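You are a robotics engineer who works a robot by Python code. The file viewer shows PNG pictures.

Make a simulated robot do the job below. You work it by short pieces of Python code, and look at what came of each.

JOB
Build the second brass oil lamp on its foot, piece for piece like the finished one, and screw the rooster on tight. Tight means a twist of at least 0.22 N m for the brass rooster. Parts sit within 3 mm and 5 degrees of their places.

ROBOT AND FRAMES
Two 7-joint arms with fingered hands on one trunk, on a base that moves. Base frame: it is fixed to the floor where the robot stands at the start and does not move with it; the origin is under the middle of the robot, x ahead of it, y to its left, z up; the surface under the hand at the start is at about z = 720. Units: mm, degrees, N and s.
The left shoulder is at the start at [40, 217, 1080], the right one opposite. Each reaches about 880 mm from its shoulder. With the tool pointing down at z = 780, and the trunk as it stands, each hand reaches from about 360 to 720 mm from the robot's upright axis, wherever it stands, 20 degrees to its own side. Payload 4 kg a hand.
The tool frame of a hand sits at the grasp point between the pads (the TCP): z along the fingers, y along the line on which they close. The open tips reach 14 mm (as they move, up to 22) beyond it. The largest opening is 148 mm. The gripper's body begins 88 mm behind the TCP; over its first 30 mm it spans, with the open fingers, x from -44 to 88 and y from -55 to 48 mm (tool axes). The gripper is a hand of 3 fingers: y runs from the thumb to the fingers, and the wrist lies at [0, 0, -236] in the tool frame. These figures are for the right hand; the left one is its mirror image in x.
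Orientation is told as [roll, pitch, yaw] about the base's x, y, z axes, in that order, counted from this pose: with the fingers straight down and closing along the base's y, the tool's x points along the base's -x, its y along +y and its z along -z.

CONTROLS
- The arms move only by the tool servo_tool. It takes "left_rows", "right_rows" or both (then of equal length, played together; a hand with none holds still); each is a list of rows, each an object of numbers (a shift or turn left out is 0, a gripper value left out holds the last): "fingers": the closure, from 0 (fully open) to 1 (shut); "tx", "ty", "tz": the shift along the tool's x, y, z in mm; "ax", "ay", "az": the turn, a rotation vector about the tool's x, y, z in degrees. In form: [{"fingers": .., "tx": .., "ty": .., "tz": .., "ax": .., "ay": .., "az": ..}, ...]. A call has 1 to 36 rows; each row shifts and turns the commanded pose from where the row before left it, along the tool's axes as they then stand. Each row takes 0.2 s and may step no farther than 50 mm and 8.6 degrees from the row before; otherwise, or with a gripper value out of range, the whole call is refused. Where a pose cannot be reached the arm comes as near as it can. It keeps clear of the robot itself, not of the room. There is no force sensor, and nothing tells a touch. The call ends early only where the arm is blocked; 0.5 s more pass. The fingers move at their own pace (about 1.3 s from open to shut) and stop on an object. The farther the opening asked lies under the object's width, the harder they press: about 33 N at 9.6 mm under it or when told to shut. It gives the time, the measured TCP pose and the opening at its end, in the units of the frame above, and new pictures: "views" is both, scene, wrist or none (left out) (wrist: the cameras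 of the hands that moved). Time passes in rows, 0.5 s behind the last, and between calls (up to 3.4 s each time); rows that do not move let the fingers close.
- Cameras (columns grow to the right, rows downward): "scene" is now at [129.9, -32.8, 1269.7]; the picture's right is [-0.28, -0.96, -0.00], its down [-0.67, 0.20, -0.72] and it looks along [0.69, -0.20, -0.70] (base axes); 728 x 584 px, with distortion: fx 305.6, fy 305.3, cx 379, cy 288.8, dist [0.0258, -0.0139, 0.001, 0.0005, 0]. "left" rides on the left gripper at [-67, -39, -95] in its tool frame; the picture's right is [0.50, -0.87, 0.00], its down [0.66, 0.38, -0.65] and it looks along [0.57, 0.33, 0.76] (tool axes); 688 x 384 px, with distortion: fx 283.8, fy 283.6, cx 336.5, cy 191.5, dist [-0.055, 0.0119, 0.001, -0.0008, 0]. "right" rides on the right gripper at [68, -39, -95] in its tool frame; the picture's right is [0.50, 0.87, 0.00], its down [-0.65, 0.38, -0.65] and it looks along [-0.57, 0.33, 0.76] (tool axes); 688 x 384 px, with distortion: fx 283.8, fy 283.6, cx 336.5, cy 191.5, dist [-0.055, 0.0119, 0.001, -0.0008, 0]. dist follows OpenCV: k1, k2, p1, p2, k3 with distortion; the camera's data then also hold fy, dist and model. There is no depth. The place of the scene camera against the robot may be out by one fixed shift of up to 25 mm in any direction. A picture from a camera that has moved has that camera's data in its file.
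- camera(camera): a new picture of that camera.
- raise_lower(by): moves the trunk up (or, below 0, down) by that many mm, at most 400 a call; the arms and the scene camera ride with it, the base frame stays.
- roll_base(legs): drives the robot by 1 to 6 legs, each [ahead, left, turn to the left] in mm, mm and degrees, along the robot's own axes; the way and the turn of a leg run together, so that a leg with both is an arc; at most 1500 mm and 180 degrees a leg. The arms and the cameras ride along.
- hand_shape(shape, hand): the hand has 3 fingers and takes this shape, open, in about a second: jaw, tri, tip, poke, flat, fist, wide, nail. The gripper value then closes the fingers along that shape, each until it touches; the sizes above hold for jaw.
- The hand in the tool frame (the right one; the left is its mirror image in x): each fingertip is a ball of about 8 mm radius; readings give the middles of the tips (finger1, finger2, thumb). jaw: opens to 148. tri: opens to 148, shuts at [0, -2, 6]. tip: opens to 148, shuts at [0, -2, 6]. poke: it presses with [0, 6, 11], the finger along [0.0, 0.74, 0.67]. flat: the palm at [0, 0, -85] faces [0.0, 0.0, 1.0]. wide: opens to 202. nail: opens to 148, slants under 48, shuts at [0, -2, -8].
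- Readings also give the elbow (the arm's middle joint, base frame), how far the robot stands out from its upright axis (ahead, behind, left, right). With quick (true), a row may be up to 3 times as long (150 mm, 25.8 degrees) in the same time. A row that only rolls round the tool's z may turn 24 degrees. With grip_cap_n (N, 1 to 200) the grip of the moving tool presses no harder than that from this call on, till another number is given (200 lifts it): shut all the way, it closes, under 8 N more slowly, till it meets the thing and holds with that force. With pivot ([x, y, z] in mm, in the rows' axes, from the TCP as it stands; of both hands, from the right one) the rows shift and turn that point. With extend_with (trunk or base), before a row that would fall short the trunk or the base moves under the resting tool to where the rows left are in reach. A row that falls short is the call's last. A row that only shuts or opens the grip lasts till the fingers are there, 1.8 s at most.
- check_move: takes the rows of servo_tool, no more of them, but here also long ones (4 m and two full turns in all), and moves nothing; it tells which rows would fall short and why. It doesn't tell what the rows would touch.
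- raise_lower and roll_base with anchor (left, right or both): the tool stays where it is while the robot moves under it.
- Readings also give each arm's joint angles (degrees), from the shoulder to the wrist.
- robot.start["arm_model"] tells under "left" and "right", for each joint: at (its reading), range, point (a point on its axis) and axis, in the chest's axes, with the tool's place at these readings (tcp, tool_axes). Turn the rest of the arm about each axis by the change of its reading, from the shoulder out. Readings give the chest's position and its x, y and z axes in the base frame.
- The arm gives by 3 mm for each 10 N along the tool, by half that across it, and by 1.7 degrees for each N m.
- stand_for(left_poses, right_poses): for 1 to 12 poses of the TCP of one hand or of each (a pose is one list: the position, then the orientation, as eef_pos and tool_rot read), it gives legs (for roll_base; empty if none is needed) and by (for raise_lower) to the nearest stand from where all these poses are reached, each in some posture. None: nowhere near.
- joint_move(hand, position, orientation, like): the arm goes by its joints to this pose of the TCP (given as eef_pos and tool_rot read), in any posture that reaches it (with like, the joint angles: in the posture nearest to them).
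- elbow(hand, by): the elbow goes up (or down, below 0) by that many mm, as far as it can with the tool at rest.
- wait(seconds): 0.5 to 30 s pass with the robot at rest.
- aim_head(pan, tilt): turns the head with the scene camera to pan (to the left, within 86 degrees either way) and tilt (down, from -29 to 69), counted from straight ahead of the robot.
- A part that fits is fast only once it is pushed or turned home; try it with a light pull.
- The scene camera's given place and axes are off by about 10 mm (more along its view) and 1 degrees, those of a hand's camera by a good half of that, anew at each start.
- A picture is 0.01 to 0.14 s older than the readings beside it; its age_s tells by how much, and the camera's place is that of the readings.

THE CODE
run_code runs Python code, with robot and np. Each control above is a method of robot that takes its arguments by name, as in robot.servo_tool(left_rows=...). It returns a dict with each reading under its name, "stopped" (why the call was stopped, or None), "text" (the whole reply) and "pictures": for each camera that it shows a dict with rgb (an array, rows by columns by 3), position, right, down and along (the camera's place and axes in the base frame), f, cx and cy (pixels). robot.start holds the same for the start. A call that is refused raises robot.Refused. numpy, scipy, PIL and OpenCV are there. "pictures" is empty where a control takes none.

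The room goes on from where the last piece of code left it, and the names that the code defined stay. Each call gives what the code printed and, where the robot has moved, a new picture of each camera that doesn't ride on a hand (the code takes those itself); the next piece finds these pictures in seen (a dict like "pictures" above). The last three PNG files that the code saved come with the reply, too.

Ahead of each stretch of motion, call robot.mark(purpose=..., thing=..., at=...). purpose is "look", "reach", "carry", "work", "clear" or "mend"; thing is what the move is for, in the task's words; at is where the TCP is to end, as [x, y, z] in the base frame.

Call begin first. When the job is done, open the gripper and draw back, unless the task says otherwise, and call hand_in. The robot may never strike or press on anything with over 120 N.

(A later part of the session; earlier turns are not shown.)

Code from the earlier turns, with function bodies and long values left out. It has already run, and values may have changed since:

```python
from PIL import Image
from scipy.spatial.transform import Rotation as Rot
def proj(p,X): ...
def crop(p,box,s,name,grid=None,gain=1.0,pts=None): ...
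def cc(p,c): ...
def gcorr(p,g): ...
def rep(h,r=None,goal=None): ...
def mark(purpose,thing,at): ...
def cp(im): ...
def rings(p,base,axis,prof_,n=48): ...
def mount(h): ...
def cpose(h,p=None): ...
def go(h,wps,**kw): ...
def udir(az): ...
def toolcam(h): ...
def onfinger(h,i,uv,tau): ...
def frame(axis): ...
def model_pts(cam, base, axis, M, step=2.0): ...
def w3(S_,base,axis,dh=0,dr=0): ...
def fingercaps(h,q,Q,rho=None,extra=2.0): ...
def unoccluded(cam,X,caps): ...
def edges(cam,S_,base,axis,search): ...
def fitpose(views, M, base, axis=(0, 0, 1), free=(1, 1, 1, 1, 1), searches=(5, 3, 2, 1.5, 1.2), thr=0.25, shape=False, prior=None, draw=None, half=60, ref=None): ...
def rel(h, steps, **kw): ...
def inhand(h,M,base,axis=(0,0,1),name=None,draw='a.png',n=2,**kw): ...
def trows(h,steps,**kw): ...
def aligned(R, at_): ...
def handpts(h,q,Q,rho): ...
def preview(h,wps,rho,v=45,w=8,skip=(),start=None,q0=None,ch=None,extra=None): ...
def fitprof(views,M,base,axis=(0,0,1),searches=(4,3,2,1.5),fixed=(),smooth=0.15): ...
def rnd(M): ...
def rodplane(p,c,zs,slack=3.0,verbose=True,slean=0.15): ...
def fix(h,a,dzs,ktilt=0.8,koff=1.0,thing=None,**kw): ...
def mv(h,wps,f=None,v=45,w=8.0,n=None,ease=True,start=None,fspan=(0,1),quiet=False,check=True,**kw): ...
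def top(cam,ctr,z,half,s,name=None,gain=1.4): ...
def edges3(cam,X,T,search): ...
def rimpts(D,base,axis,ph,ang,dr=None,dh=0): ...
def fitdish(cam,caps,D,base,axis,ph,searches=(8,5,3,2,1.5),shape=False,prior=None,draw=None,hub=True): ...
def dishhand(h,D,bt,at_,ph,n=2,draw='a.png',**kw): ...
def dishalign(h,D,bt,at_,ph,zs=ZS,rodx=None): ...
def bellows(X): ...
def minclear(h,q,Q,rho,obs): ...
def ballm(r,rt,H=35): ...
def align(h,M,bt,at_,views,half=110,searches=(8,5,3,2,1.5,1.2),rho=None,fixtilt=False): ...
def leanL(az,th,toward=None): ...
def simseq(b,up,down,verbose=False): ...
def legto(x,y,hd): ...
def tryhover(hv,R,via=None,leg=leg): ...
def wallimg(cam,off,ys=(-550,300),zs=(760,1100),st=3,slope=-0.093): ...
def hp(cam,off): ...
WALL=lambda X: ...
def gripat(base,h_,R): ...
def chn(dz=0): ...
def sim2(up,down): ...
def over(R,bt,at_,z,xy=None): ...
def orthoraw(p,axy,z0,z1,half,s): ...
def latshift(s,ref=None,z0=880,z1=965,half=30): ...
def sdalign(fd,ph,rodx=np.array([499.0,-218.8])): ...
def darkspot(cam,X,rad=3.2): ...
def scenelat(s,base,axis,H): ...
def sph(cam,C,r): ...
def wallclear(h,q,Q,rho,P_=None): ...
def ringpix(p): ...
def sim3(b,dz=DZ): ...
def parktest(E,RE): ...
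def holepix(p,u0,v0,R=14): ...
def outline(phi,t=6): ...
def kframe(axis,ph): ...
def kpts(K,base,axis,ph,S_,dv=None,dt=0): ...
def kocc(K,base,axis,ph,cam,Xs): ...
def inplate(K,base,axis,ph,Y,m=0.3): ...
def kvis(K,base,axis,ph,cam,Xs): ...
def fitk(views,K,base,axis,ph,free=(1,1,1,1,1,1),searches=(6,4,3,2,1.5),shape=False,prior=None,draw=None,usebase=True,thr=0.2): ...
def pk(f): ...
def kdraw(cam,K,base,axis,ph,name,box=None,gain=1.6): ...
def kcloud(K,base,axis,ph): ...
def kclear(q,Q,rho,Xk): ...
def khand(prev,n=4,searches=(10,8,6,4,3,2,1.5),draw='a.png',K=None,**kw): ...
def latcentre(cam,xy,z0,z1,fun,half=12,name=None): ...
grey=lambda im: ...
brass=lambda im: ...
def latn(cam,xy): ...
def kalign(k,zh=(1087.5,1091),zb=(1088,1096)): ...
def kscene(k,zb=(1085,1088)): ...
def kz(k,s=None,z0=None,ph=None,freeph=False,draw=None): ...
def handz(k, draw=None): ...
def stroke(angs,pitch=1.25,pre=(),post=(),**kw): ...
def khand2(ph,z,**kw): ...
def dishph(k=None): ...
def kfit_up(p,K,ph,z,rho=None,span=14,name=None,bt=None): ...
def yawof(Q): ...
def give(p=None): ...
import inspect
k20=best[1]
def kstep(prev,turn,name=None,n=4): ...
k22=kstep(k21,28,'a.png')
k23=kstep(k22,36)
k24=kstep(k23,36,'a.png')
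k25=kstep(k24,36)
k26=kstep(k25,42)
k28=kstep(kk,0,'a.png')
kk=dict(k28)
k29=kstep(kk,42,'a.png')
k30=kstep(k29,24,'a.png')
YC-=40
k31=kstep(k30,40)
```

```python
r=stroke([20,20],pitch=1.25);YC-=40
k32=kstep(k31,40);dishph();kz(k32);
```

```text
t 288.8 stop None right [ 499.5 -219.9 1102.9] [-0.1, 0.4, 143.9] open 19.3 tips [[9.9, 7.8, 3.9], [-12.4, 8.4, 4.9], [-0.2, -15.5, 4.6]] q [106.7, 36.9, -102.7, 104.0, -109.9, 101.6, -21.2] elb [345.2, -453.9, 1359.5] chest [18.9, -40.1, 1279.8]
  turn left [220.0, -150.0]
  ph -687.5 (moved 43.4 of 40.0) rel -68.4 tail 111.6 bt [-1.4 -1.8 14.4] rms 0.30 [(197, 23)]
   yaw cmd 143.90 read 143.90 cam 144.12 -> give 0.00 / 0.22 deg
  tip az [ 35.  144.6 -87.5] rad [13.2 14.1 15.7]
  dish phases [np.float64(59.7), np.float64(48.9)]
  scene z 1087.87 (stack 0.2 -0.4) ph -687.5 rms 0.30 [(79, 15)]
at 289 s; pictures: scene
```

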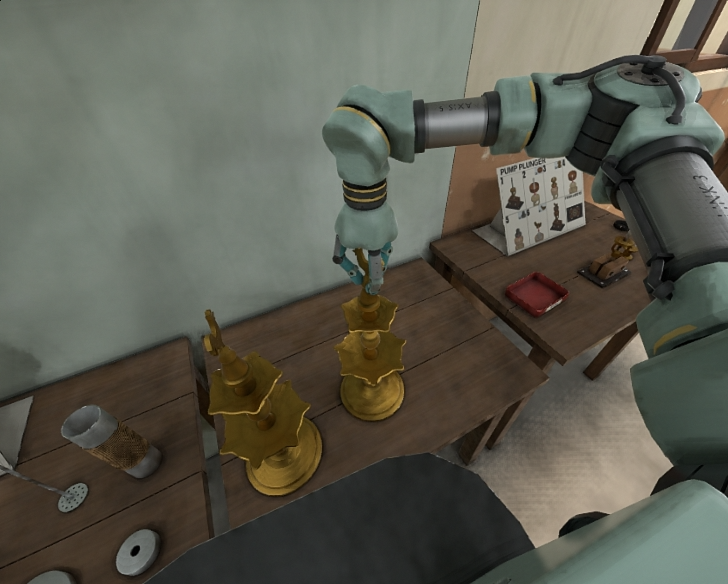

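```python
r=stroke([20,20],pitch=1.25);YC-=40
k33=kstep(k32,40);dishph();kz(k33);
```

```text
t 289.7 stop None right [ 499.8 -219.  1104.1] [-0.1, 0.1, 104.4] open 19.7 tips [[9.8, 6.8, 4.4], [-12.4, 7.6, 4.1], [-0.2, -15.5, 4.6]] q [104.1, 37.3, -98.9, 104.0, -113.0, 105.3, 17.2] elb [346.4, -458.2, 1348.9] chest [18.0, -40.9, 1279.6]
  turn left [180.0, -190.0]
  ph -722.3 (moved 34.8 of 40.0) rel -73.3 tail 106.7 bt [-1.  -1.9 14.9] rms 0.36 [(200, 20)]
   yaw cmd 103.90 read 104.40 cam 104.35 -> give 0.50 / 0.45 deg
  tip az [ 33.7 145.2 -87.2] rad [12.9 14.  15.2]
  dish phases [np.float64(60.2), np.float64(48.6)]
  scene z 1087.63 (stack 0.0 -0.4) ph -722.3 rms 0.50 [(123, 11)]
at 290 s; pictures: scene
```

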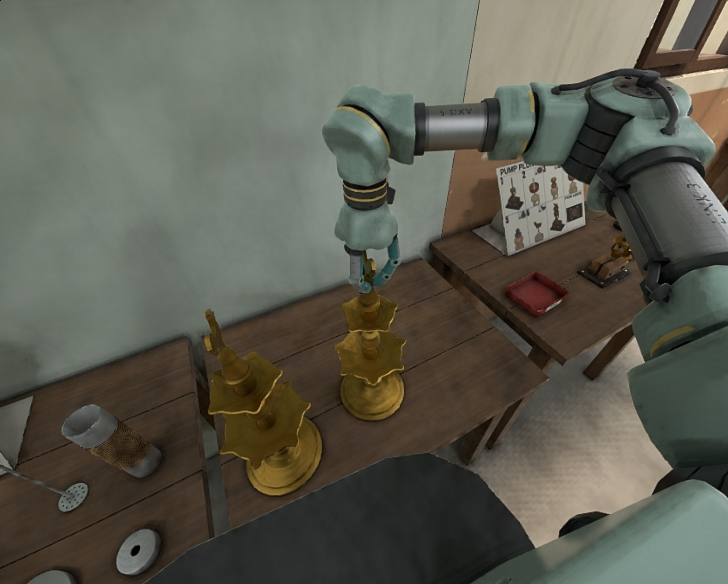

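```python
r=stroke([8,8],pitch=1.25);YC-=16
k34=kstep(k33,16,'a.png');dishph();kz(k34);crop(k34['p'],(0,0,688,384),2,'b.png');
```

```text
t 290.6 stop None right [ 498.5 -219.7 1104.2] [-0.3, 0.3, 88.3] open 19.7 tips [[11.9, 4.8, 5.1], [-11.5, 8.2, 4.2], [-0.2, -15.5, 4.6]] q [103.0, 37.2, -97.3, 104.1, -114.5, 107.0, 33.0] elb [348.6, -456.3, 1343.2] chest [17.9, -41.0, 1279.6]
  turn left [170.0, -210.0]
  ph -731.8 (moved 9.4 of 16.0) rel -79.9 tail 100.1 bt [-0.5 -2.  15.1] rms 0.26 [(197, 20)]
   yaw cmd 87.90 read 88.30 cam 88.34 -> give 0.40 / 0.44 deg
  tip az [ 25.5 142.  -91. ] rad [13.1 14.7 14.7]
  dish phases [np.float64(60.6), np.float64(49.1)]
  scene z 1087.79 (stack 0.0 -0.4) ph -731.8 rms 0.39 [(161, 14)]
at 291 s; pictures: scene, a.png, b.png
```

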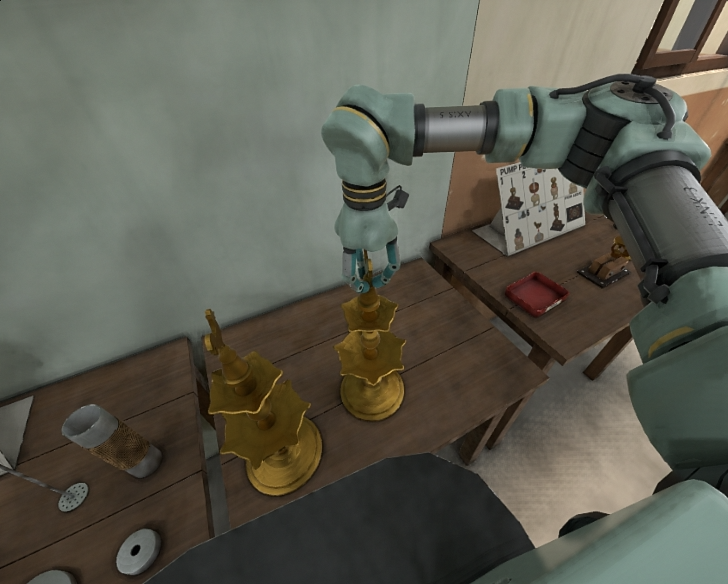

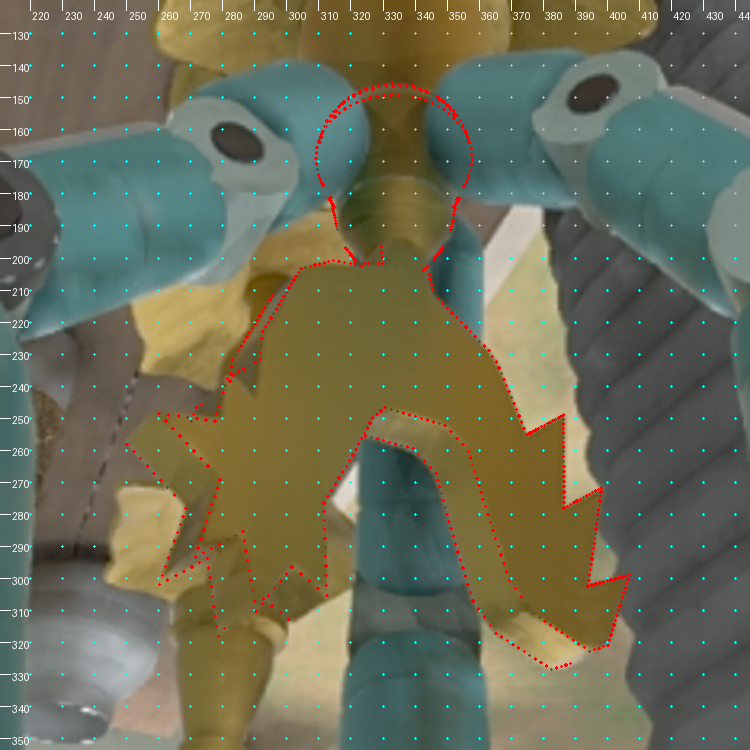

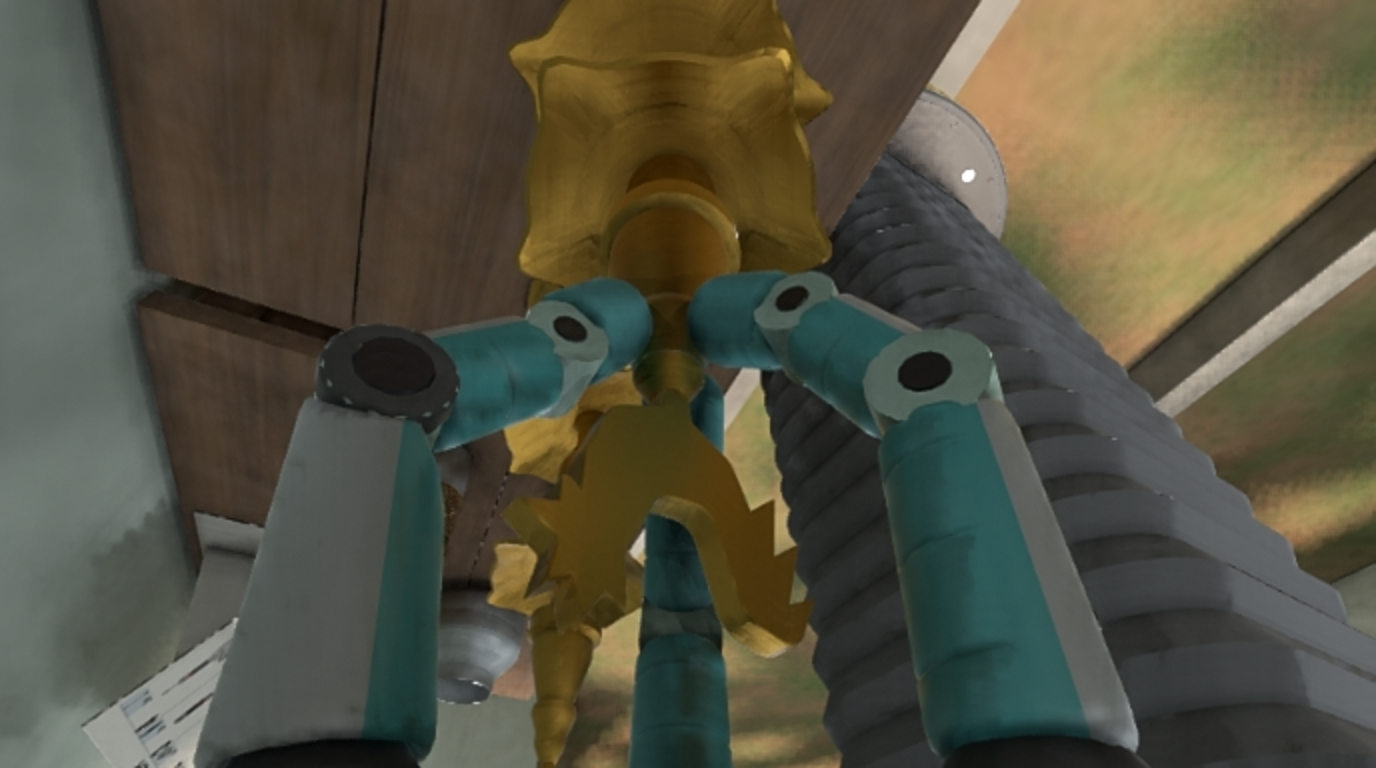

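```python
ims=[k['p']['rgb'] for k in (k22,k32,k23,k33,k34,k24)]
Image.fromarray(np.vstack([np.hstack(ims[0:2]),np.hstack(ims[2:4]),np.hstack(ims[4:6])])).save('a.png')
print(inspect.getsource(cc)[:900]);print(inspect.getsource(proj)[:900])
```

```text
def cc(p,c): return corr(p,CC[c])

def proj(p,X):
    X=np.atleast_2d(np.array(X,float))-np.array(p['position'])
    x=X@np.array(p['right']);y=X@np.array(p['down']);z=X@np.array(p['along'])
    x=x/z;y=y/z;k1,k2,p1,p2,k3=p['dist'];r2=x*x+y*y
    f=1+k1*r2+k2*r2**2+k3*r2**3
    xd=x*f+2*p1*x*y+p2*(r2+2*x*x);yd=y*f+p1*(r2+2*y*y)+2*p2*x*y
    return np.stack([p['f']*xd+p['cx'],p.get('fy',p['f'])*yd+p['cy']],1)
at 291 s; pictures: a.png
```

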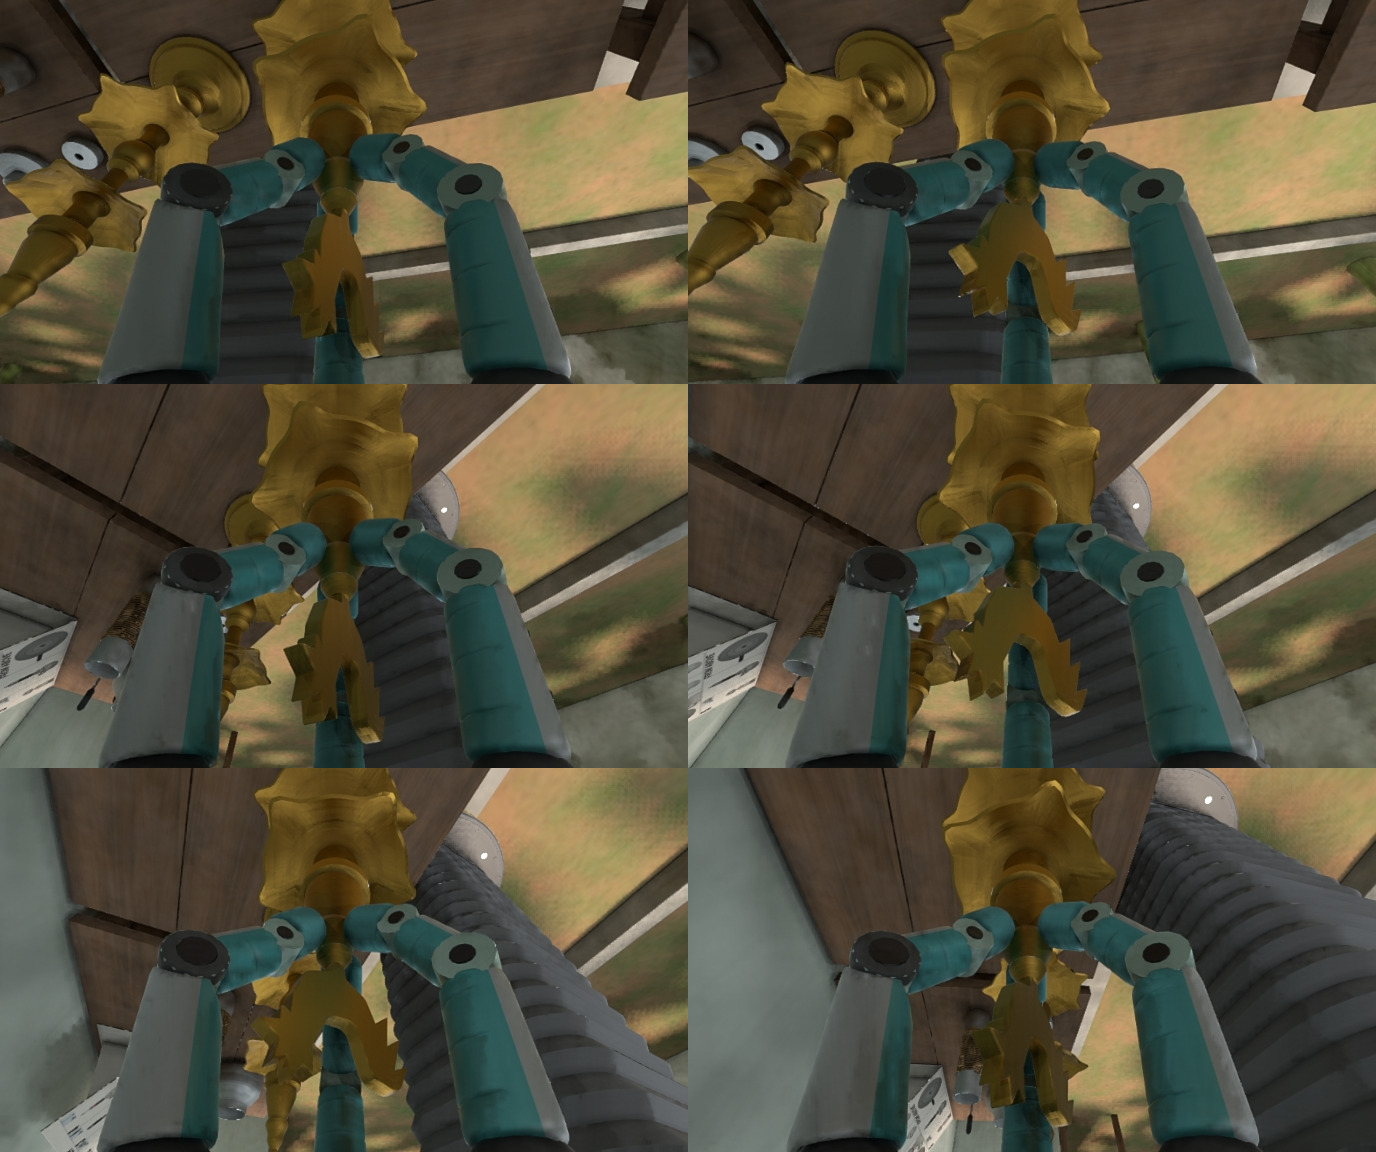

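```python
import cv2
from scipy.optimize import least_squares
from scipy.ndimage import map_coordinates, gaussian_filter
def rays(c,uv):
    Km=np.array([[c['f'],0,c['cx']],[0,c.get('fy',c['f']),c['cy']],[0,0,1.]])
    n=cv2.undistortPointsIter(uv.reshape(-1,1,2).astype(np.float64),Km,np.array(c['dist'],float),None,None,(3,30,1e-9)).reshape(-1,2)
    return n[:,:1]*np.array(c['right'])+n[:,1:]*np.array(c['down'])+np.array(c['along'])
HANDM=np.zeros((384,688),np.uint8)
cv2.fillPoly(HANDM,[np.array([(85,384),(145,195),(152,152),(205,150),(285,125),(240,110),(240,0),(435,0),(435,125),(505,160),(515,200),(590,384),(425,384),(420,230),(420,360),(240,384)],np.int32)],1)
def hp(rgb,s1=1.0,s2=8):
    g=np.log(rgb.astype(float).mean(2)+8);return gaussian_filter(g,s1)-gaussian_filter(g,s2)
def reg(pA,pB,polys,verbose=True,x0=None):
    cA=cc(pA,'right');cB=cc(pB,'right');X=[];UV=[]
    for poly,z in polys:
        m=np.zeros((384,688),np.uint8);cv2.fillPoly(m,[np.array(poly,np.int32)],1);m&=1-HANDM;m[:4]=0;m[-4:]=0;m[:,:4]=0;m[:,-4:]=0
        v,u=np.nonzero(m);uv=np.c_[u,v][(u+v)%2==0].astype(float);d=rays(cA,uv);o=np.array(cA['position']);X.append(o+d*((z-o[2])/d[:,2:]));UV.append(uv)
    X=np.vstack(X);UV=np.vstack(UV);qB,QB=cpose('right',pB)
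    def cam(x):
        Rr=Rot.from_rotvec(x[3:],degrees=True).as_matrix();c=dict(cB);c['position']=qB+x[:3]+Rr@(np.array(cB['position'])-qB)
        for k in('right','down','along'): c[k]=Rr@np.array(cB[k])
        return c
    x=np.zeros(6) if x0 is None else x0
    for s1 in(2.5,1.5,0.9):
        A=hp(pA['rgb'],s1);B=hp(pB['rgb'],s1);a=A[UV[:,1].astype(int),UV[:,0].astype(int)]
        w=proj(cam(x),X);ok=(w[:,0]>6)&(w[:,0]<681)&(w[:,1]>6)&(w[:,1]<377);wi=np.clip(w.round().astype(int),0,[687,383]);ok&=HANDM[wi[:,1],wi[:,0]]==0
        def res(x):
            w=proj(cam(x),X[ok]);return map_coordinates(B,[w[:,1],w[:,0]],order=1,mode='nearest')-a[ok]
        f=least_squares(res,x,loss='cauchy',f_scale=0.02,diff_step=None,x_scale=[1,1,1,.1,.1,.1],jac='2-point');x=f.x
    Rr=Rot.from_rotvec(x[3:],degrees=True).as_matrix();qA,QA=cpose('right',pA)
    dy=(yawof(Rr@QB)-yawof(QA)+180)%360-180
    if verbose: print('   n',ok.sum(),'med res %.4f'%np.median(abs(f.fun)),'corr',x.round(2),'true turn %.3f'%dy,'shift',(qB+x[:3]-qA).round(2))
    return dy,x
T23=[([(0,0),(245,0),(240,95),(215,115),(210,145),(150,160),(100,210),(60,200),(0,180)],720),([(430,0),(510,0),(430,80)],720)]
F23=[([(555,0),(688,0),(688,280),(570,300),(520,170),(475,145),(475,80)],0)]
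T22=[([(0,0),(140,0),(135,60),(75,70),(70,130),(0,140)],720),([(430,0),(610,0),(590,85),(430,115)],720)]
F22=[([(440,135),(688,115),(688,330),(570,340),(515,170)],0),([(60,290),(125,265),(100,350),(20,355)],0)]
for nm,a,b,T_,F_ in(('22-32',k22,k32,T22,F22),('23-33',k23,k33,T23,F23),('23-34',k23,k34,T23,F23),('23-24',k23,k24,T23,F23),('23-22',k23,k22,T23,F23)):
    cmd=(b['yc']-a['yc']+180)%360-180;print(nm,'commanded %.2f'%cmd)
    for pl in(T_,T_+F_): reg(a['p'],b['p'],pl)
```

```text
22-32 commanded 2.00
   n 12700 med res 0.0051 corr [ 3.   -0.64 -1.5   0.23  0.43 -0.01] true turn 2.282 shift [ 1.7  -3.48  4.66]
   n 30283 med res 0.0044 corr [ 0.99  0.67 -1.14  0.1   0.12  0.01] true turn 2.305 shift [-0.31 -2.18  5.02]
23-33 commanded -2.00
   n 20681 med res 0.0043 corr [-1.35 -0.81  1.64  0.05  0.01 -0.17] true turn -1.628 shift [-2.32 -0.93  5.92]
   n 41998 med res 0.0046 corr [-0.93 -0.89  1.61  0.07  0.06 -0.17] true turn -1.627 shift [-1.9 -1.   5.9]
23-34 commanded -18.00
   n 13987 med res 0.0086 corr [-0.54  1.71 -0.49 -0.11 -0.32 -0.15] true turn -17.622 shift [-3.49  2.23  5.87]
   n 20857 med res 0.0085 corr [ 1.62  0.18 -1.    0.12 -0.05 -0.1 ] true turn -17.574 shift [-1.33  0.71  5.36]
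23-24 commanded -36.00
   n 3511 med res 0.0103 corr [ 7.14 -2.73 12.39 -0.31  1.18  0.26] true turn -35.878 shift [ 6.25 -3.   12.27]
   n 3735 med res 0.0101 corr [ 2.   -1.31 -1.08  0.27  0.13  0.01] true turn -36.132 shift [ 1.12 -1.58 -1.2 ]
23-22 commanded 36.00
   n 1330 med res 0.0171 corr [-25.7  -53.61 -23.08   5.38  -1.91  -2.6 ] true turn 33.490 shift [-25.01 -51.88 -23.  ]
   n 5543 med res 0.0170 corr [-12.54 -66.07 -32.16   7.23   0.56  -3.06] true turn 33.171 shift [-11.86 -64.33 -32.08]
at 291 s; pictures: none, as the robot has not moved
```

```python
r=stroke([8,8],pitch=1.25);YC-=16
k35=kstep(k34,16,'a.png');dishph();crop(k35['p'],(0,0,688,384),2,'b.png')
T24=[([(90,0),(240,0),(240,110),(150,160),(145,195),(130,185)],720),([(430,0),(465,0),(445,110),(430,110)],720)]
T34=[([(55,0),(240,0),(240,110),(150,155),(145,195),(130,250),(105,260),(75,140)],720),([(430,0),(475,0),(430,70)],720)]
F34=[([(520,0),(688,0),(688,290),(600,190),(510,110)],0)]
for nm,a,b,pl in(('24-35',k24,k35,T24),('34-35',k34,k35,T34+F34),('34-24',k34,k24,T34+F34)):
    cmd=(b['yc']-a['yc']+180)%360-180;print(nm,'commanded %.2f'%cmd);reg(a['p'],b['p'],pl)
```

```text
t 291.6 stop None right [ 498.1 -219.3 1104.2] [-0.3, 0.3, 72.6] open 19.7 tips [[11.5, 6.0, 3.7], [-9.8, 9.1, 4.9], [-0.2, -15.5, 4.6]] q [101.8, 37.2, -95.7, 104.1, -116.1, 108.8, 48.1] elb [349.1, -456.5, 1337.8] chest [17.5, -40.7, 1279.6]
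  turn left [150.0, -220.0]
  ph -743.5 (moved 11.8 of 16.0) rel -83.9 tail 96.1 bt [-0.4 -2.1 15.3] rms 0.28 [(199, 19)]
   yaw cmd 71.90 read 72.60 cam 72.59 -> give 0.70 / 0.69 deg
  tip az [ 29.1 138.1 -92.6] rad [12.6 13.8 15.4]
  dish phases [np.float64(59.7), np.float64(49.8)]
24-35 commanded 2.00
   n 9537 med res 0.0041 corr [-0.36 -1.02  1.44  0.05  0.02 -0.3 ] true turn 2.632 shift [-2.03 -0.07  6.16]
34-35 commanded -16.00
   n 12237 med res 0.0065 corr [-1.37 -1.31  2.17  0.03  0.04 -0.26] true turn -15.997 shift [-0.98 -1.16  0.42]
34-24 commanded -18.00
   n 10325 med res 0.0072 corr [-0.45 -2.4   0.54  0.18  0.07  0.19] true turn -18.488 shift [ 1.62 -3.2  -5.94]
at 292 s; pictures: scene, a.png, b.png
```

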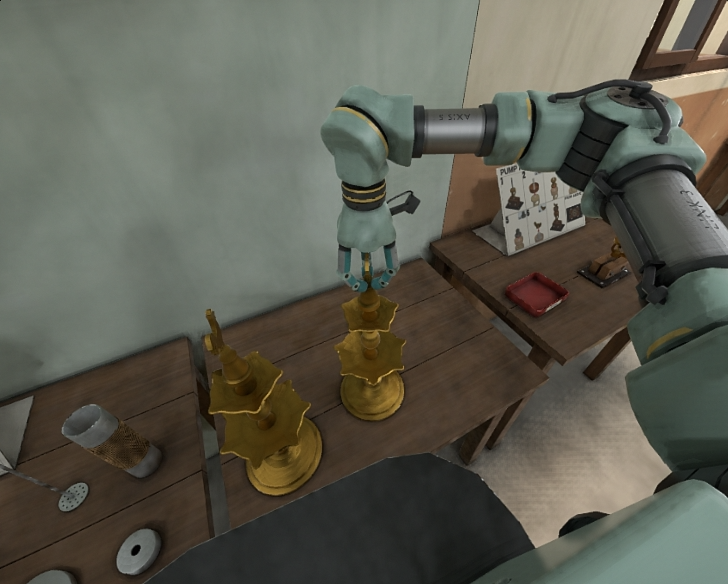

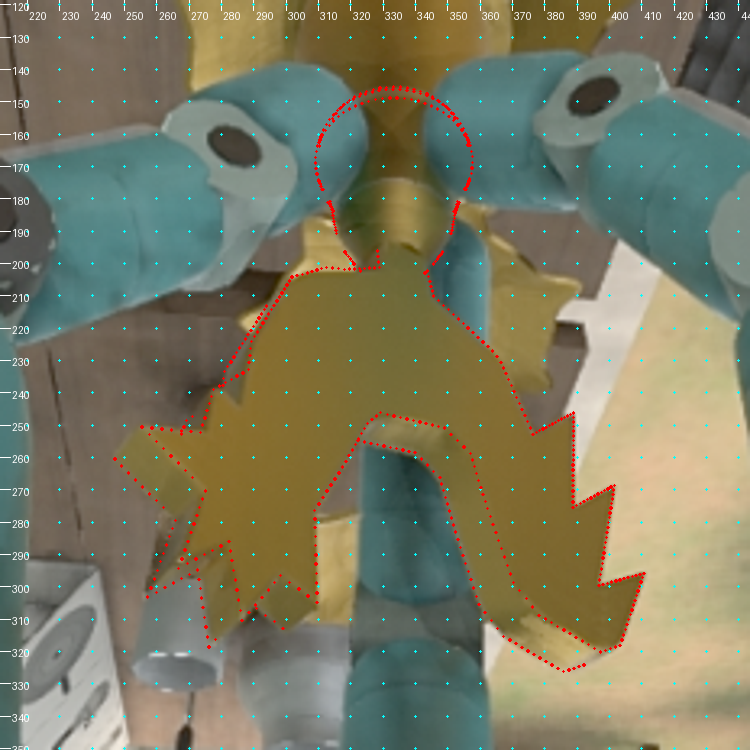

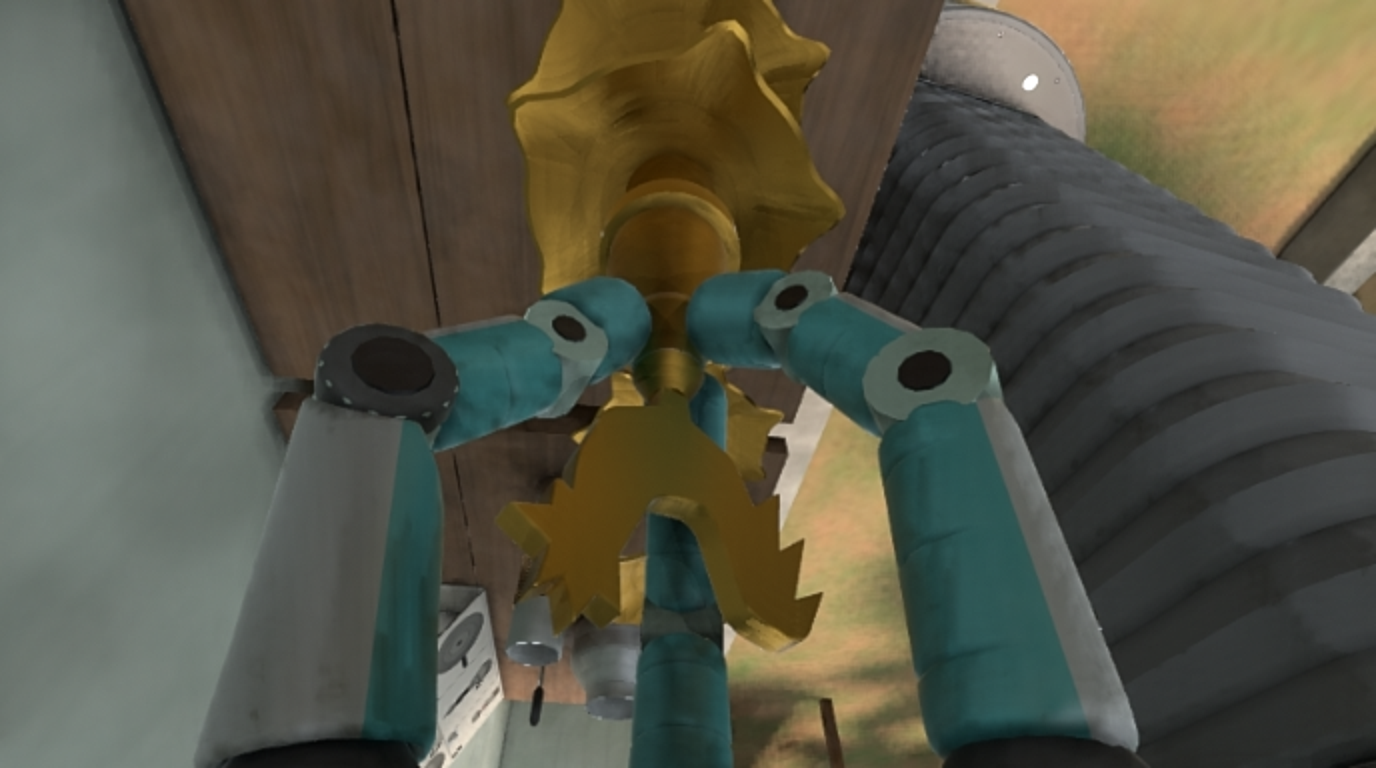

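```python
r=stroke([9,9],pitch=1.25);YC-=18
k36=kstep(k35,18,'a.png');dishph();crop(k36['p'],(0,0,688,384),2,'b.png')
for nm,a,b,pl in(('24-36',k24,k36,T24),('35-36',k35,k36,T24)):
    cmd=(b['yc']-a['yc']+180)%360-180;print(nm,'commanded %.2f'%cmd);reg(a['p'],b['p'],pl)
Image.fromarray(np.hstack([k36['p']['rgb'],k25['p']['rgb']])).save('c.png')
```

```text
t 292.6 stop None right [ 497.5 -219.2 1104.1] [-0.3, 0.0, 54.4] open 19.7 tips [[10.2, 5.2, 3.7], [-9.7, 11.3, 3.4], [-0.2, -15.5, 4.6]] q [100.3, 37.5, -93.5, 104.1, -117.7, 110.8, 65.3] elb [349.5, -458.3, 1331.2] chest [17.5, -40.4, 1279.6]
  turn left [130.0, -240.0]
  ph -750.1 (moved 6.6 of 18.0) rel -95.5 tail 84.5 bt [-1.3 -2.2 15.9] rms 0.31 [(193, 17)]
   yaw cmd 53.90 read 54.40 cam 54.37 -> give 0.50 / 0.47 deg
  tip az [ 25.7 131.8 -91.1] rad [11.2 14.7 15.8]
  dish phases [np.float64(61.1), np.float64(48.8)]
24-36 commanded -16.00
   n 7419 med res 0.0065 corr [ 0.12  4.42  0.39 -0.68 -0.03 -0.54] true turn -15.827 shift [-3.21  5.61  7.39]
35-36 commanded -18.00
   n 6813 med res 0.0072 corr [ 0.47  4.94 -1.02 -0.66 -0.05 -0.24] true turn -18.457 shift [-1.19  5.17  1.27]
at 293 s; pictures: scene, a.png, b.png, c.png
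```

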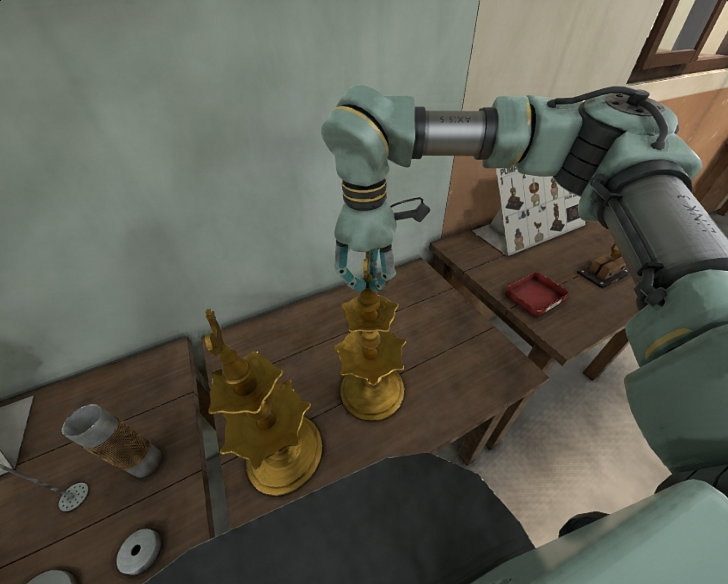

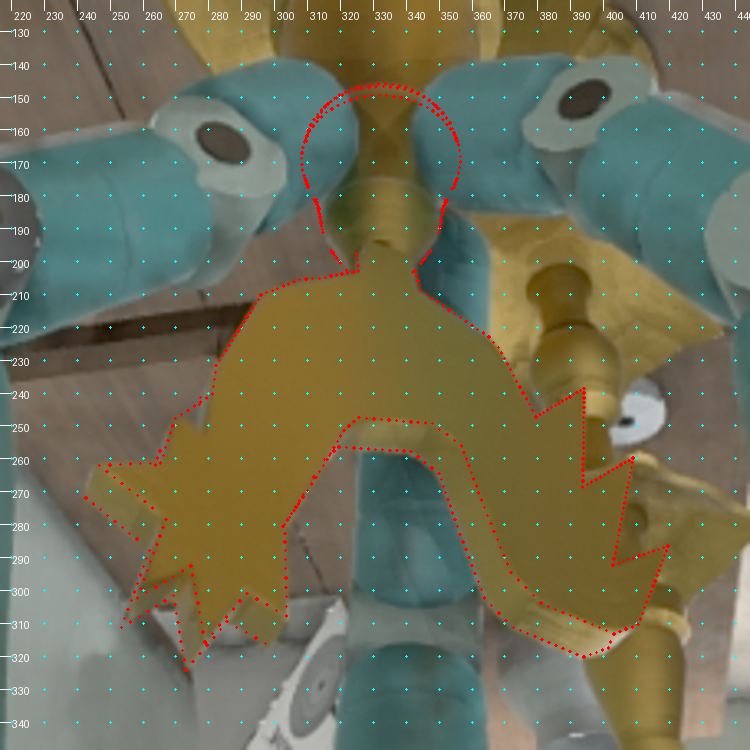

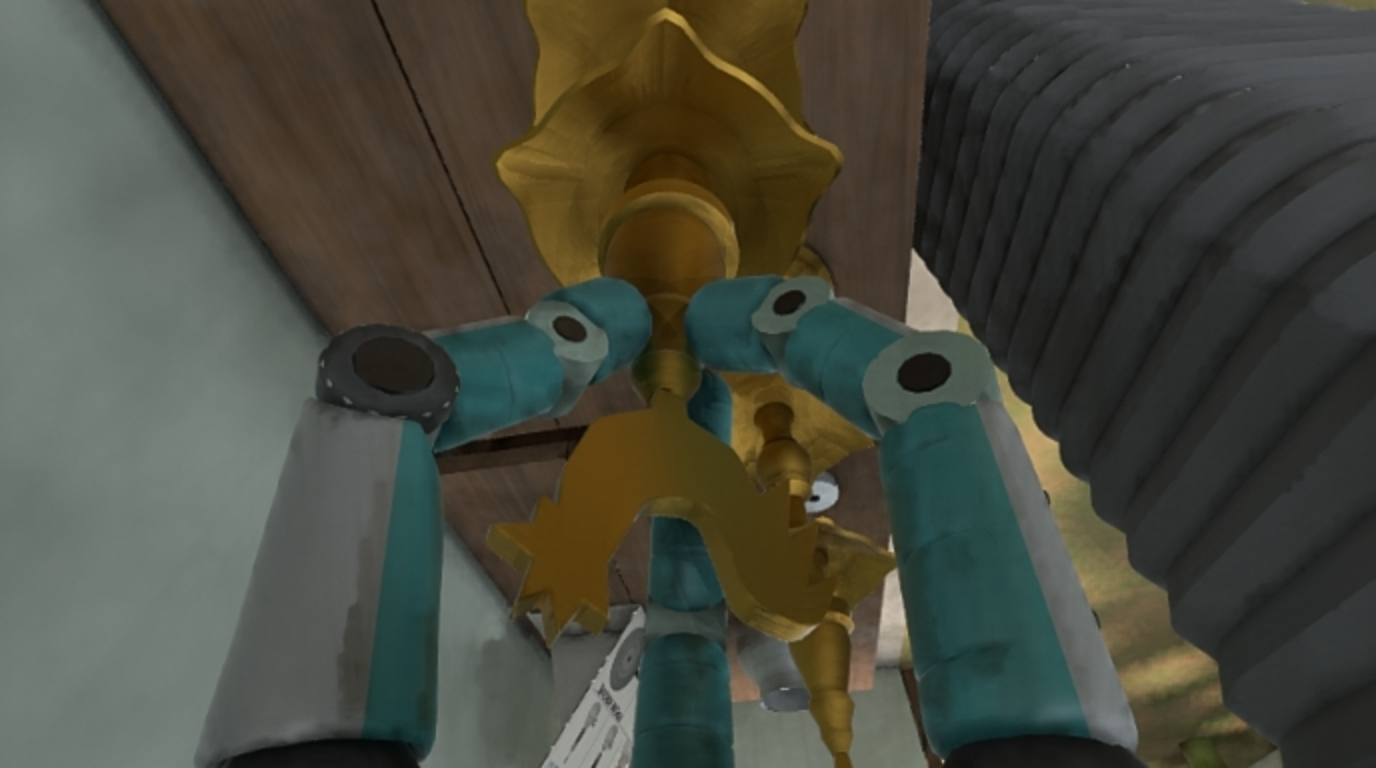

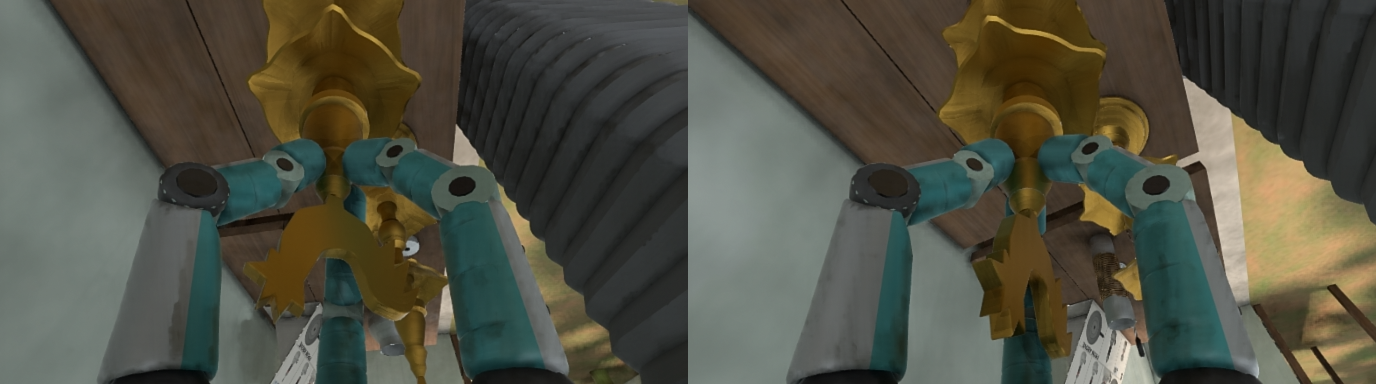

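```python
from scipy.ndimage import binary_erosion,binary_closing,binary_opening
AX=np.array([499.3,-218.8])
def tmask(k):
    rgb=gaussian_filter(k['p']['rgb'].astype(float),(1,1,0));r_,g_,b_=rgb[...,0],rgb[...,1],rgb[...,2]
    m=(r_/g_>1.15)&(r_/g_<1.6)&(b_/g_>0.68)&(b_/g_<0.95)&(r_<150)
    m=binary_opening(binary_closing(m,iterations=3),iterations=3)
    c=cc(k['p'],'right');v,u=np.mgrid[0:384,0:688];d=rays(c,np.c_[u.ravel(),v.ravel()].astype(float));o=np.array(c['position']);X=o+d*((720-o[2])/d[:,2:])
    ok=(d[:,2]<-0.3)&(X[:,0]>300)&(X[:,0]<800)&(abs(X[:,1]+219)<450)
    m&=ok.reshape(384,688);m&=HANDM2==0
    return binary_erosion(m,iterations=4)
HANDM2=np.zeros((384,688),np.uint8)
cv2.fillPoly(HANDM2,[np.array([(90,384),(148,195),(155,155),(205,153),(285,130),(420,130),(505,160),(512,200),(585,384),(425,384),(420,230),(420,360),(235,384)],np.int32)],1)
KS={i:globals()['k%d'%i] for i in range(20,37)};k20['yc']=197.9
for k in KS.values(): k['tm']=tmask(k);k['hp']={s_:hp(k['p']['rgb'],s_,5) for s_ in(1.6,0.9)}
def kcam(k,x):
    # camera of picture k, placed by the rooster's base (fixed on the lamp's axis) and turned by x[3:]
    q,Q=k['pose'];c=dict(k['cam']);Rr=Rot.from_rotvec(x[3:],degrees=True).as_matrix();b=np.r_[AX,1088.0+1.25*(k['ph']+720)/360]
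    c['position']=b+x[:3]+Rr@(np.array(c['position'])-k['base'])
    for n_ in('right','down','along'): c[n_]=Rr@np.array(c[n_])
    return c
def reg2(a,b,xa=None,xb=None):
    cA=kcam(a,np.zeros(6) if xa is None else xa);v,u=np.nonzero(a['tm']);s_=(u+v)%2==0;uv=np.c_[u,v][s_].astype(float);d=rays(cA,uv);o=np.array(cA['position']);X=o+d*((720-o[2])/d[:,2:])
    x=np.zeros(6) if xb is None else xb.copy()
    for s1 in(1.6,0.9):
        A=a['hp'][s1];B=b['hp'][s1];av=A[uv[:,1].astype(int),uv[:,0].astype(int)]
        cB=kcam(b,x);w=proj(cB,X);fr=(X-cB['position'])@cB['along']>50;ok=fr&(w[:,0]>4)&(w[:,0]<683)&(w[:,1]>4)&(w[:,1]<379);wi=np.clip(w.round().astype(int),0,[687,383]);ok&=b['tm'][wi[:,1],wi[:,0]]
        if ok.sum()<800: return None
        def res(x):
            w=proj(kcam(b,x),X[ok]);e=map_coordinates(B,[w[:,1],w[:,0]],order=1,mode='nearest')-av[ok]
            e=np.sign(e)*0.02*np.sqrt(np.log1p((e/0.02)**2));return np.r_[e,x[:3]/0.4*0.06]
        f=least_squares(res,x,x_scale=[1,1,1,.1,.1,.1]);x=f.x
    return x,ok.sum(),np.median(abs(f.fun))
def tyaw(k,x): return (yawof(Rot.from_rotvec(x[3:],degrees=True).as_matrix()@k['pose'][1])-k['yc']+180)%360-180
E_=[]
for i,a in KS.items():
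    for j,b in KS.items():
        if i!=j and abs((a['yc']-b['yc']+180)%360-180)<45:
            o=reg2(a,b)
            if o: E_.append((i,j,tyaw(b,o[0])-tyaw(a,np.zeros(6)),o[1],o[2]))
ids=list(KS);A_=np.zeros((len(E_)+1,len(ids)));b_=np.zeros(len(E_)+1);w_=np.ones(len(E_)+1)
for n_,(i,j,dv,N,md) in enumerate(E_): A_[n_,ids.index(j)]=1;A_[n_,ids.index(i)]=-1;b_[n_]=dv;w_[n_]=np.sqrt(N/5000)
A_[-1,ids.index(23)]=1;w0=w_.copy()
for it in range(8):
    sol=np.linalg.lstsq(A_*w_[:,None],b_*w_,rcond=None)[0];e=A_@sol-b_;w_=w0/np.sqrt(1+(e/0.05)**2)
print(len(E_),'median res',np.median(abs(e)).round(3))
for n_,i in enumerate(ids): print(i,'cmd %.1f'%KS[i]['yc'],'true-cmd %.2f'%sol[n_],'read-cmd %.2f'%tyaw(KS[i],np.zeros(6)),'ph %.1f rel %.1f'%(KS[i]['ph'],KS[i]['rel']),'links',int((A_[:,n_]!=0).sum()))
```

```text
66 median res 0.019
20 cmd 197.9 true-cmd -0.96 read-cmd 0.13 ph -289.2 rel -52.8 links 6
21 cmd 169.9 true-cmd -0.39 read-cmd 0.18 ph -312.3 rel -57.6 links 8
22 cmd 141.9 true-cmd -0.32 read-cmd -0.07 ph -342.3 rel -55.9 links 10
23 cmd 105.9 true-cmd -0.00 read-cmd -0.09 ph -378.6 rel -55.6 links 13
24 cmd 69.9 true-cmd -0.16 read-cmd -0.24 ph -414.5 rel -55.8 links 12
25 cmd 33.9 true-cmd 0.47 read-cmd 0.02 ph -451.0 rel -55.0 links 8
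26 cmd -8.1 true-cmd 0.79 read-cmd 0.08 ph -492.6 rel -55.4 links 2
27 cmd -62.1 true-cmd 0.08 read-cmd -0.03 ph -546.8 rel -55.4 links 2
28 cmd 289.9 true-cmd -0.08 read-cmd 0.53 ph -547.0 rel -62.6 links 2
29 cmd 247.9 true-cmd -0.35 read-cmd 0.20 ph -579.0 rel -72.9 links 2
30 cmd 223.9 true-cmd -0.21 read-cmd 0.06 ph -602.8 rel -73.2 links 6
31 cmd 183.9 true-cmd 0.02 read-cmd 0.22 ph -644.2 rel -71.7 links 10
32 cmd 143.9 true-cmd -0.01 read-cmd 0.22 ph -687.5 rel -68.4 links 10
33 cmd 103.9 true-cmd 0.37 read-cmd 0.45 ph -722.3 rel -73.3 links 12
34 cmd 87.9 true-cmd 0.43 read-cmd 0.44 ph -731.8 rel -79.9 links 10
35 cmd 71.9 true-cmd 0.40 read-cmd 0.69 ph -743.5 rel -83.9 links 12
36 cmd 53.9 true-cmd 0.30 read-cmd 0.47 ph -750.1 rel -95.5 links 8
at 293 s; pictures: none, as the robot has not moved
```

```python
r=stroke([10,10],pitch=1.25);YC-=20
k37=kstep(k36,20,'a.png',n=8);dishph();crop(k37['p'],(0,0,688,384),2,'b.png')
def prep(k): k['tm']=tmask(k);k['hp']={s_:hp(k['p']['rgb'],s_,5) for s_ in(1.6,0.9)}
def dgive(a,b):
    o=reg2(a,b);o2=reg2(b,a)
    print('   give b-a: %.3f / %.3f'%(tyaw(b,o[0])-tyaw(a,np.zeros(6)),-(tyaw(a,o2[0])-tyaw(b,np.zeros(6)))),o[0].round(2),o[1],round(o[2],4))
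prep(k37);dgive(k25,k37);dgive(k36,k37)
```

```text
t 293.6 stop None right [ 498.1 -219.1 1104.5] [-0.2, -0.1, 34.6] open 20.1 tips [[11.0, 5.2, 3.9], [-9.1, 10.7, 3.8], [-0.2, -15.5, 4.6]] q [98.7, 37.5, -91.1, 104.1, -119.9, 113.1, 84.3] elb [351.4, -456.8, 1322.8] chest [17.4, -39.6, 1280.8]
  turn left [110.0, -260.0]
  ph -766.6 (moved 16.5 of 20.0) rel -98.8 tail 81.2 bt [-1.7 -2.  16. ] rms 0.28 [(200, 16)]
   yaw cmd 33.90 read 34.60 cam 34.60 -> give 0.70 / 0.70 deg
  tip az [ 25.9 132.5 -92.8] rad [11.6 14.3 15.7]
  dish phases [np.float64(61.1), np.float64(48.9)]
   give b-a: 0.228 / 0.234 [ 0.07  0.11 -0.31  0.1   0.04 -0.45] 9813 0.0037
   give b-a: 0.422 / 0.426 [ 0.03  0.03 -0.1   0.14  0.06  0.2 ] 5439 0.005
at 294 s; pictures: scene, a.png, b.png
```

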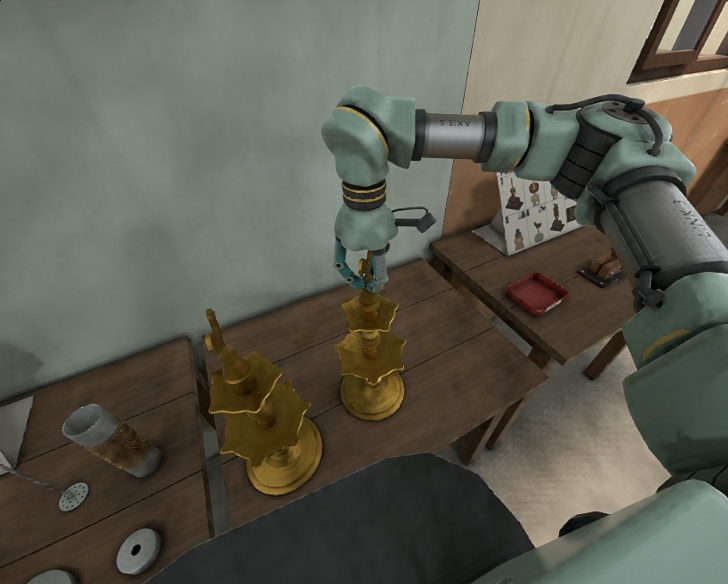

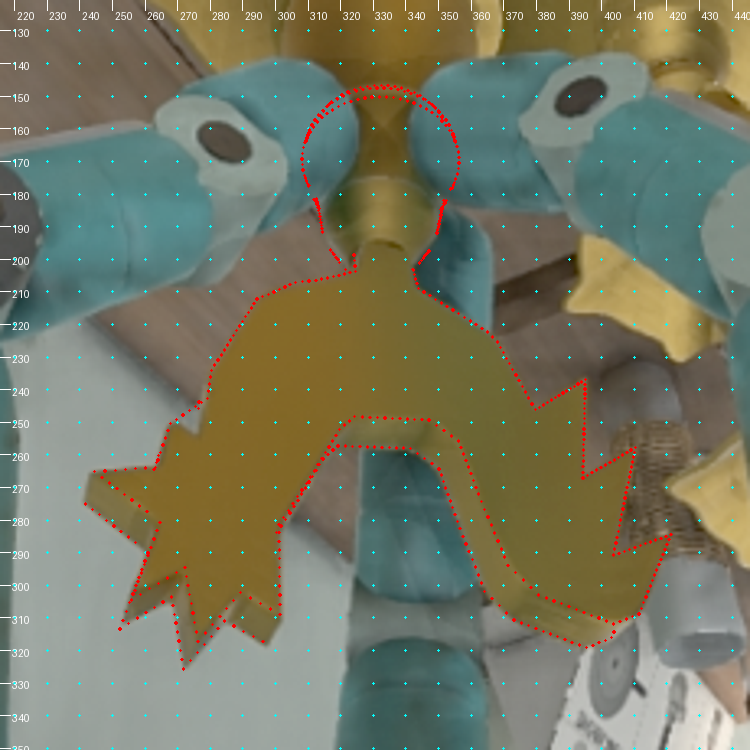

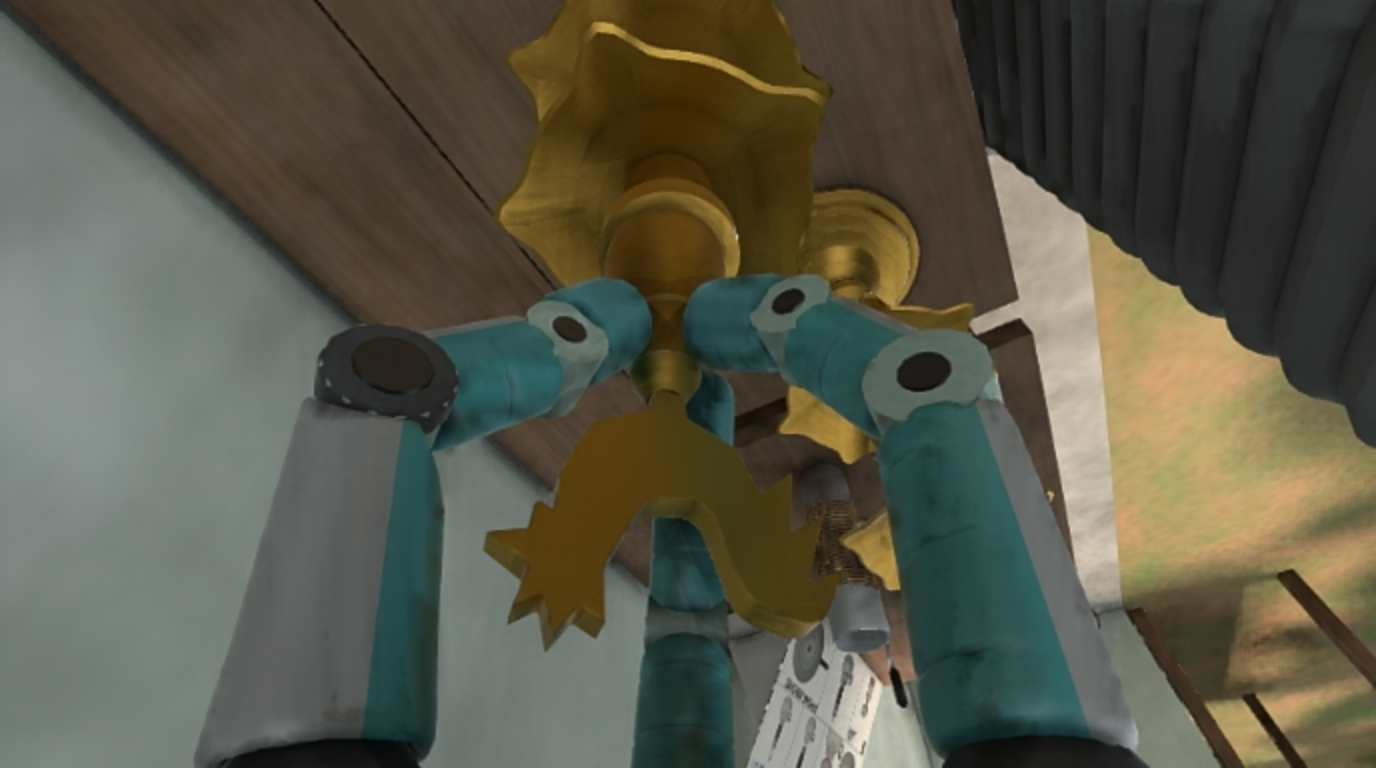

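```python
r=stroke([10,10],pitch=1.25);YC-=20
k38=kstep(k37,20,'a.png',n=8);dishph();kz(k38)
prep(k38);dgive(k25,k38);dgive(k26,k38);dgive(k37,k38)
```

```text
t 294.6 stop None right [ 495.8 -218.3 1104.3] [-0.1, -0.3, 14.7] open 19.9 tips [[9.1, 4.3, 4.0], [-10.3, 12.0, 4.0], [0.0, -14.0, 3.5]] q [96.8, 37.7, -88.3, 104.5, -122.2, 115.5, 103.2] elb [351.1, -459.2, 1314.6] chest [16.9, -39.4, 1280.8]
  turn left [90.0, -280.0]
  ph -777.6 (moved 11.0 of 20.0) rel -107.5 tail 72.5 bt [-4.  -2.2 16.4] rms 0.26 [(191, 12)]
   yaw cmd 13.90 read 14.70 cam 14.87 -> give 0.80 / 0.97 deg
  tip az [ 20.4 131.4 -88.4] rad [10.1 15.  14.8]
  dish phases [np.float64(59.7), np.float64(48.6)]
  scene z 1086.53 (stack -0.2 0.0) ph -777.6 rms 0.50 [(75, 6)]
   give b-a: 0.245 / 0.247 [ 0.11  0.06 -0.21  0.04 -0.09 -0.7 ] 6573 0.0046
   give b-a: -0.063 / -0.015 [ 0.06  0.13 -0.53 -0.09 -0.08 -0.96] 5059 0.0049
   give b-a: 0.051 / 0.074 [ 0.07  0.02 -0.13 -0.04 -0.12 -0.22] 6313 0.0044
at 295 s; pictures: scene, a.png
```

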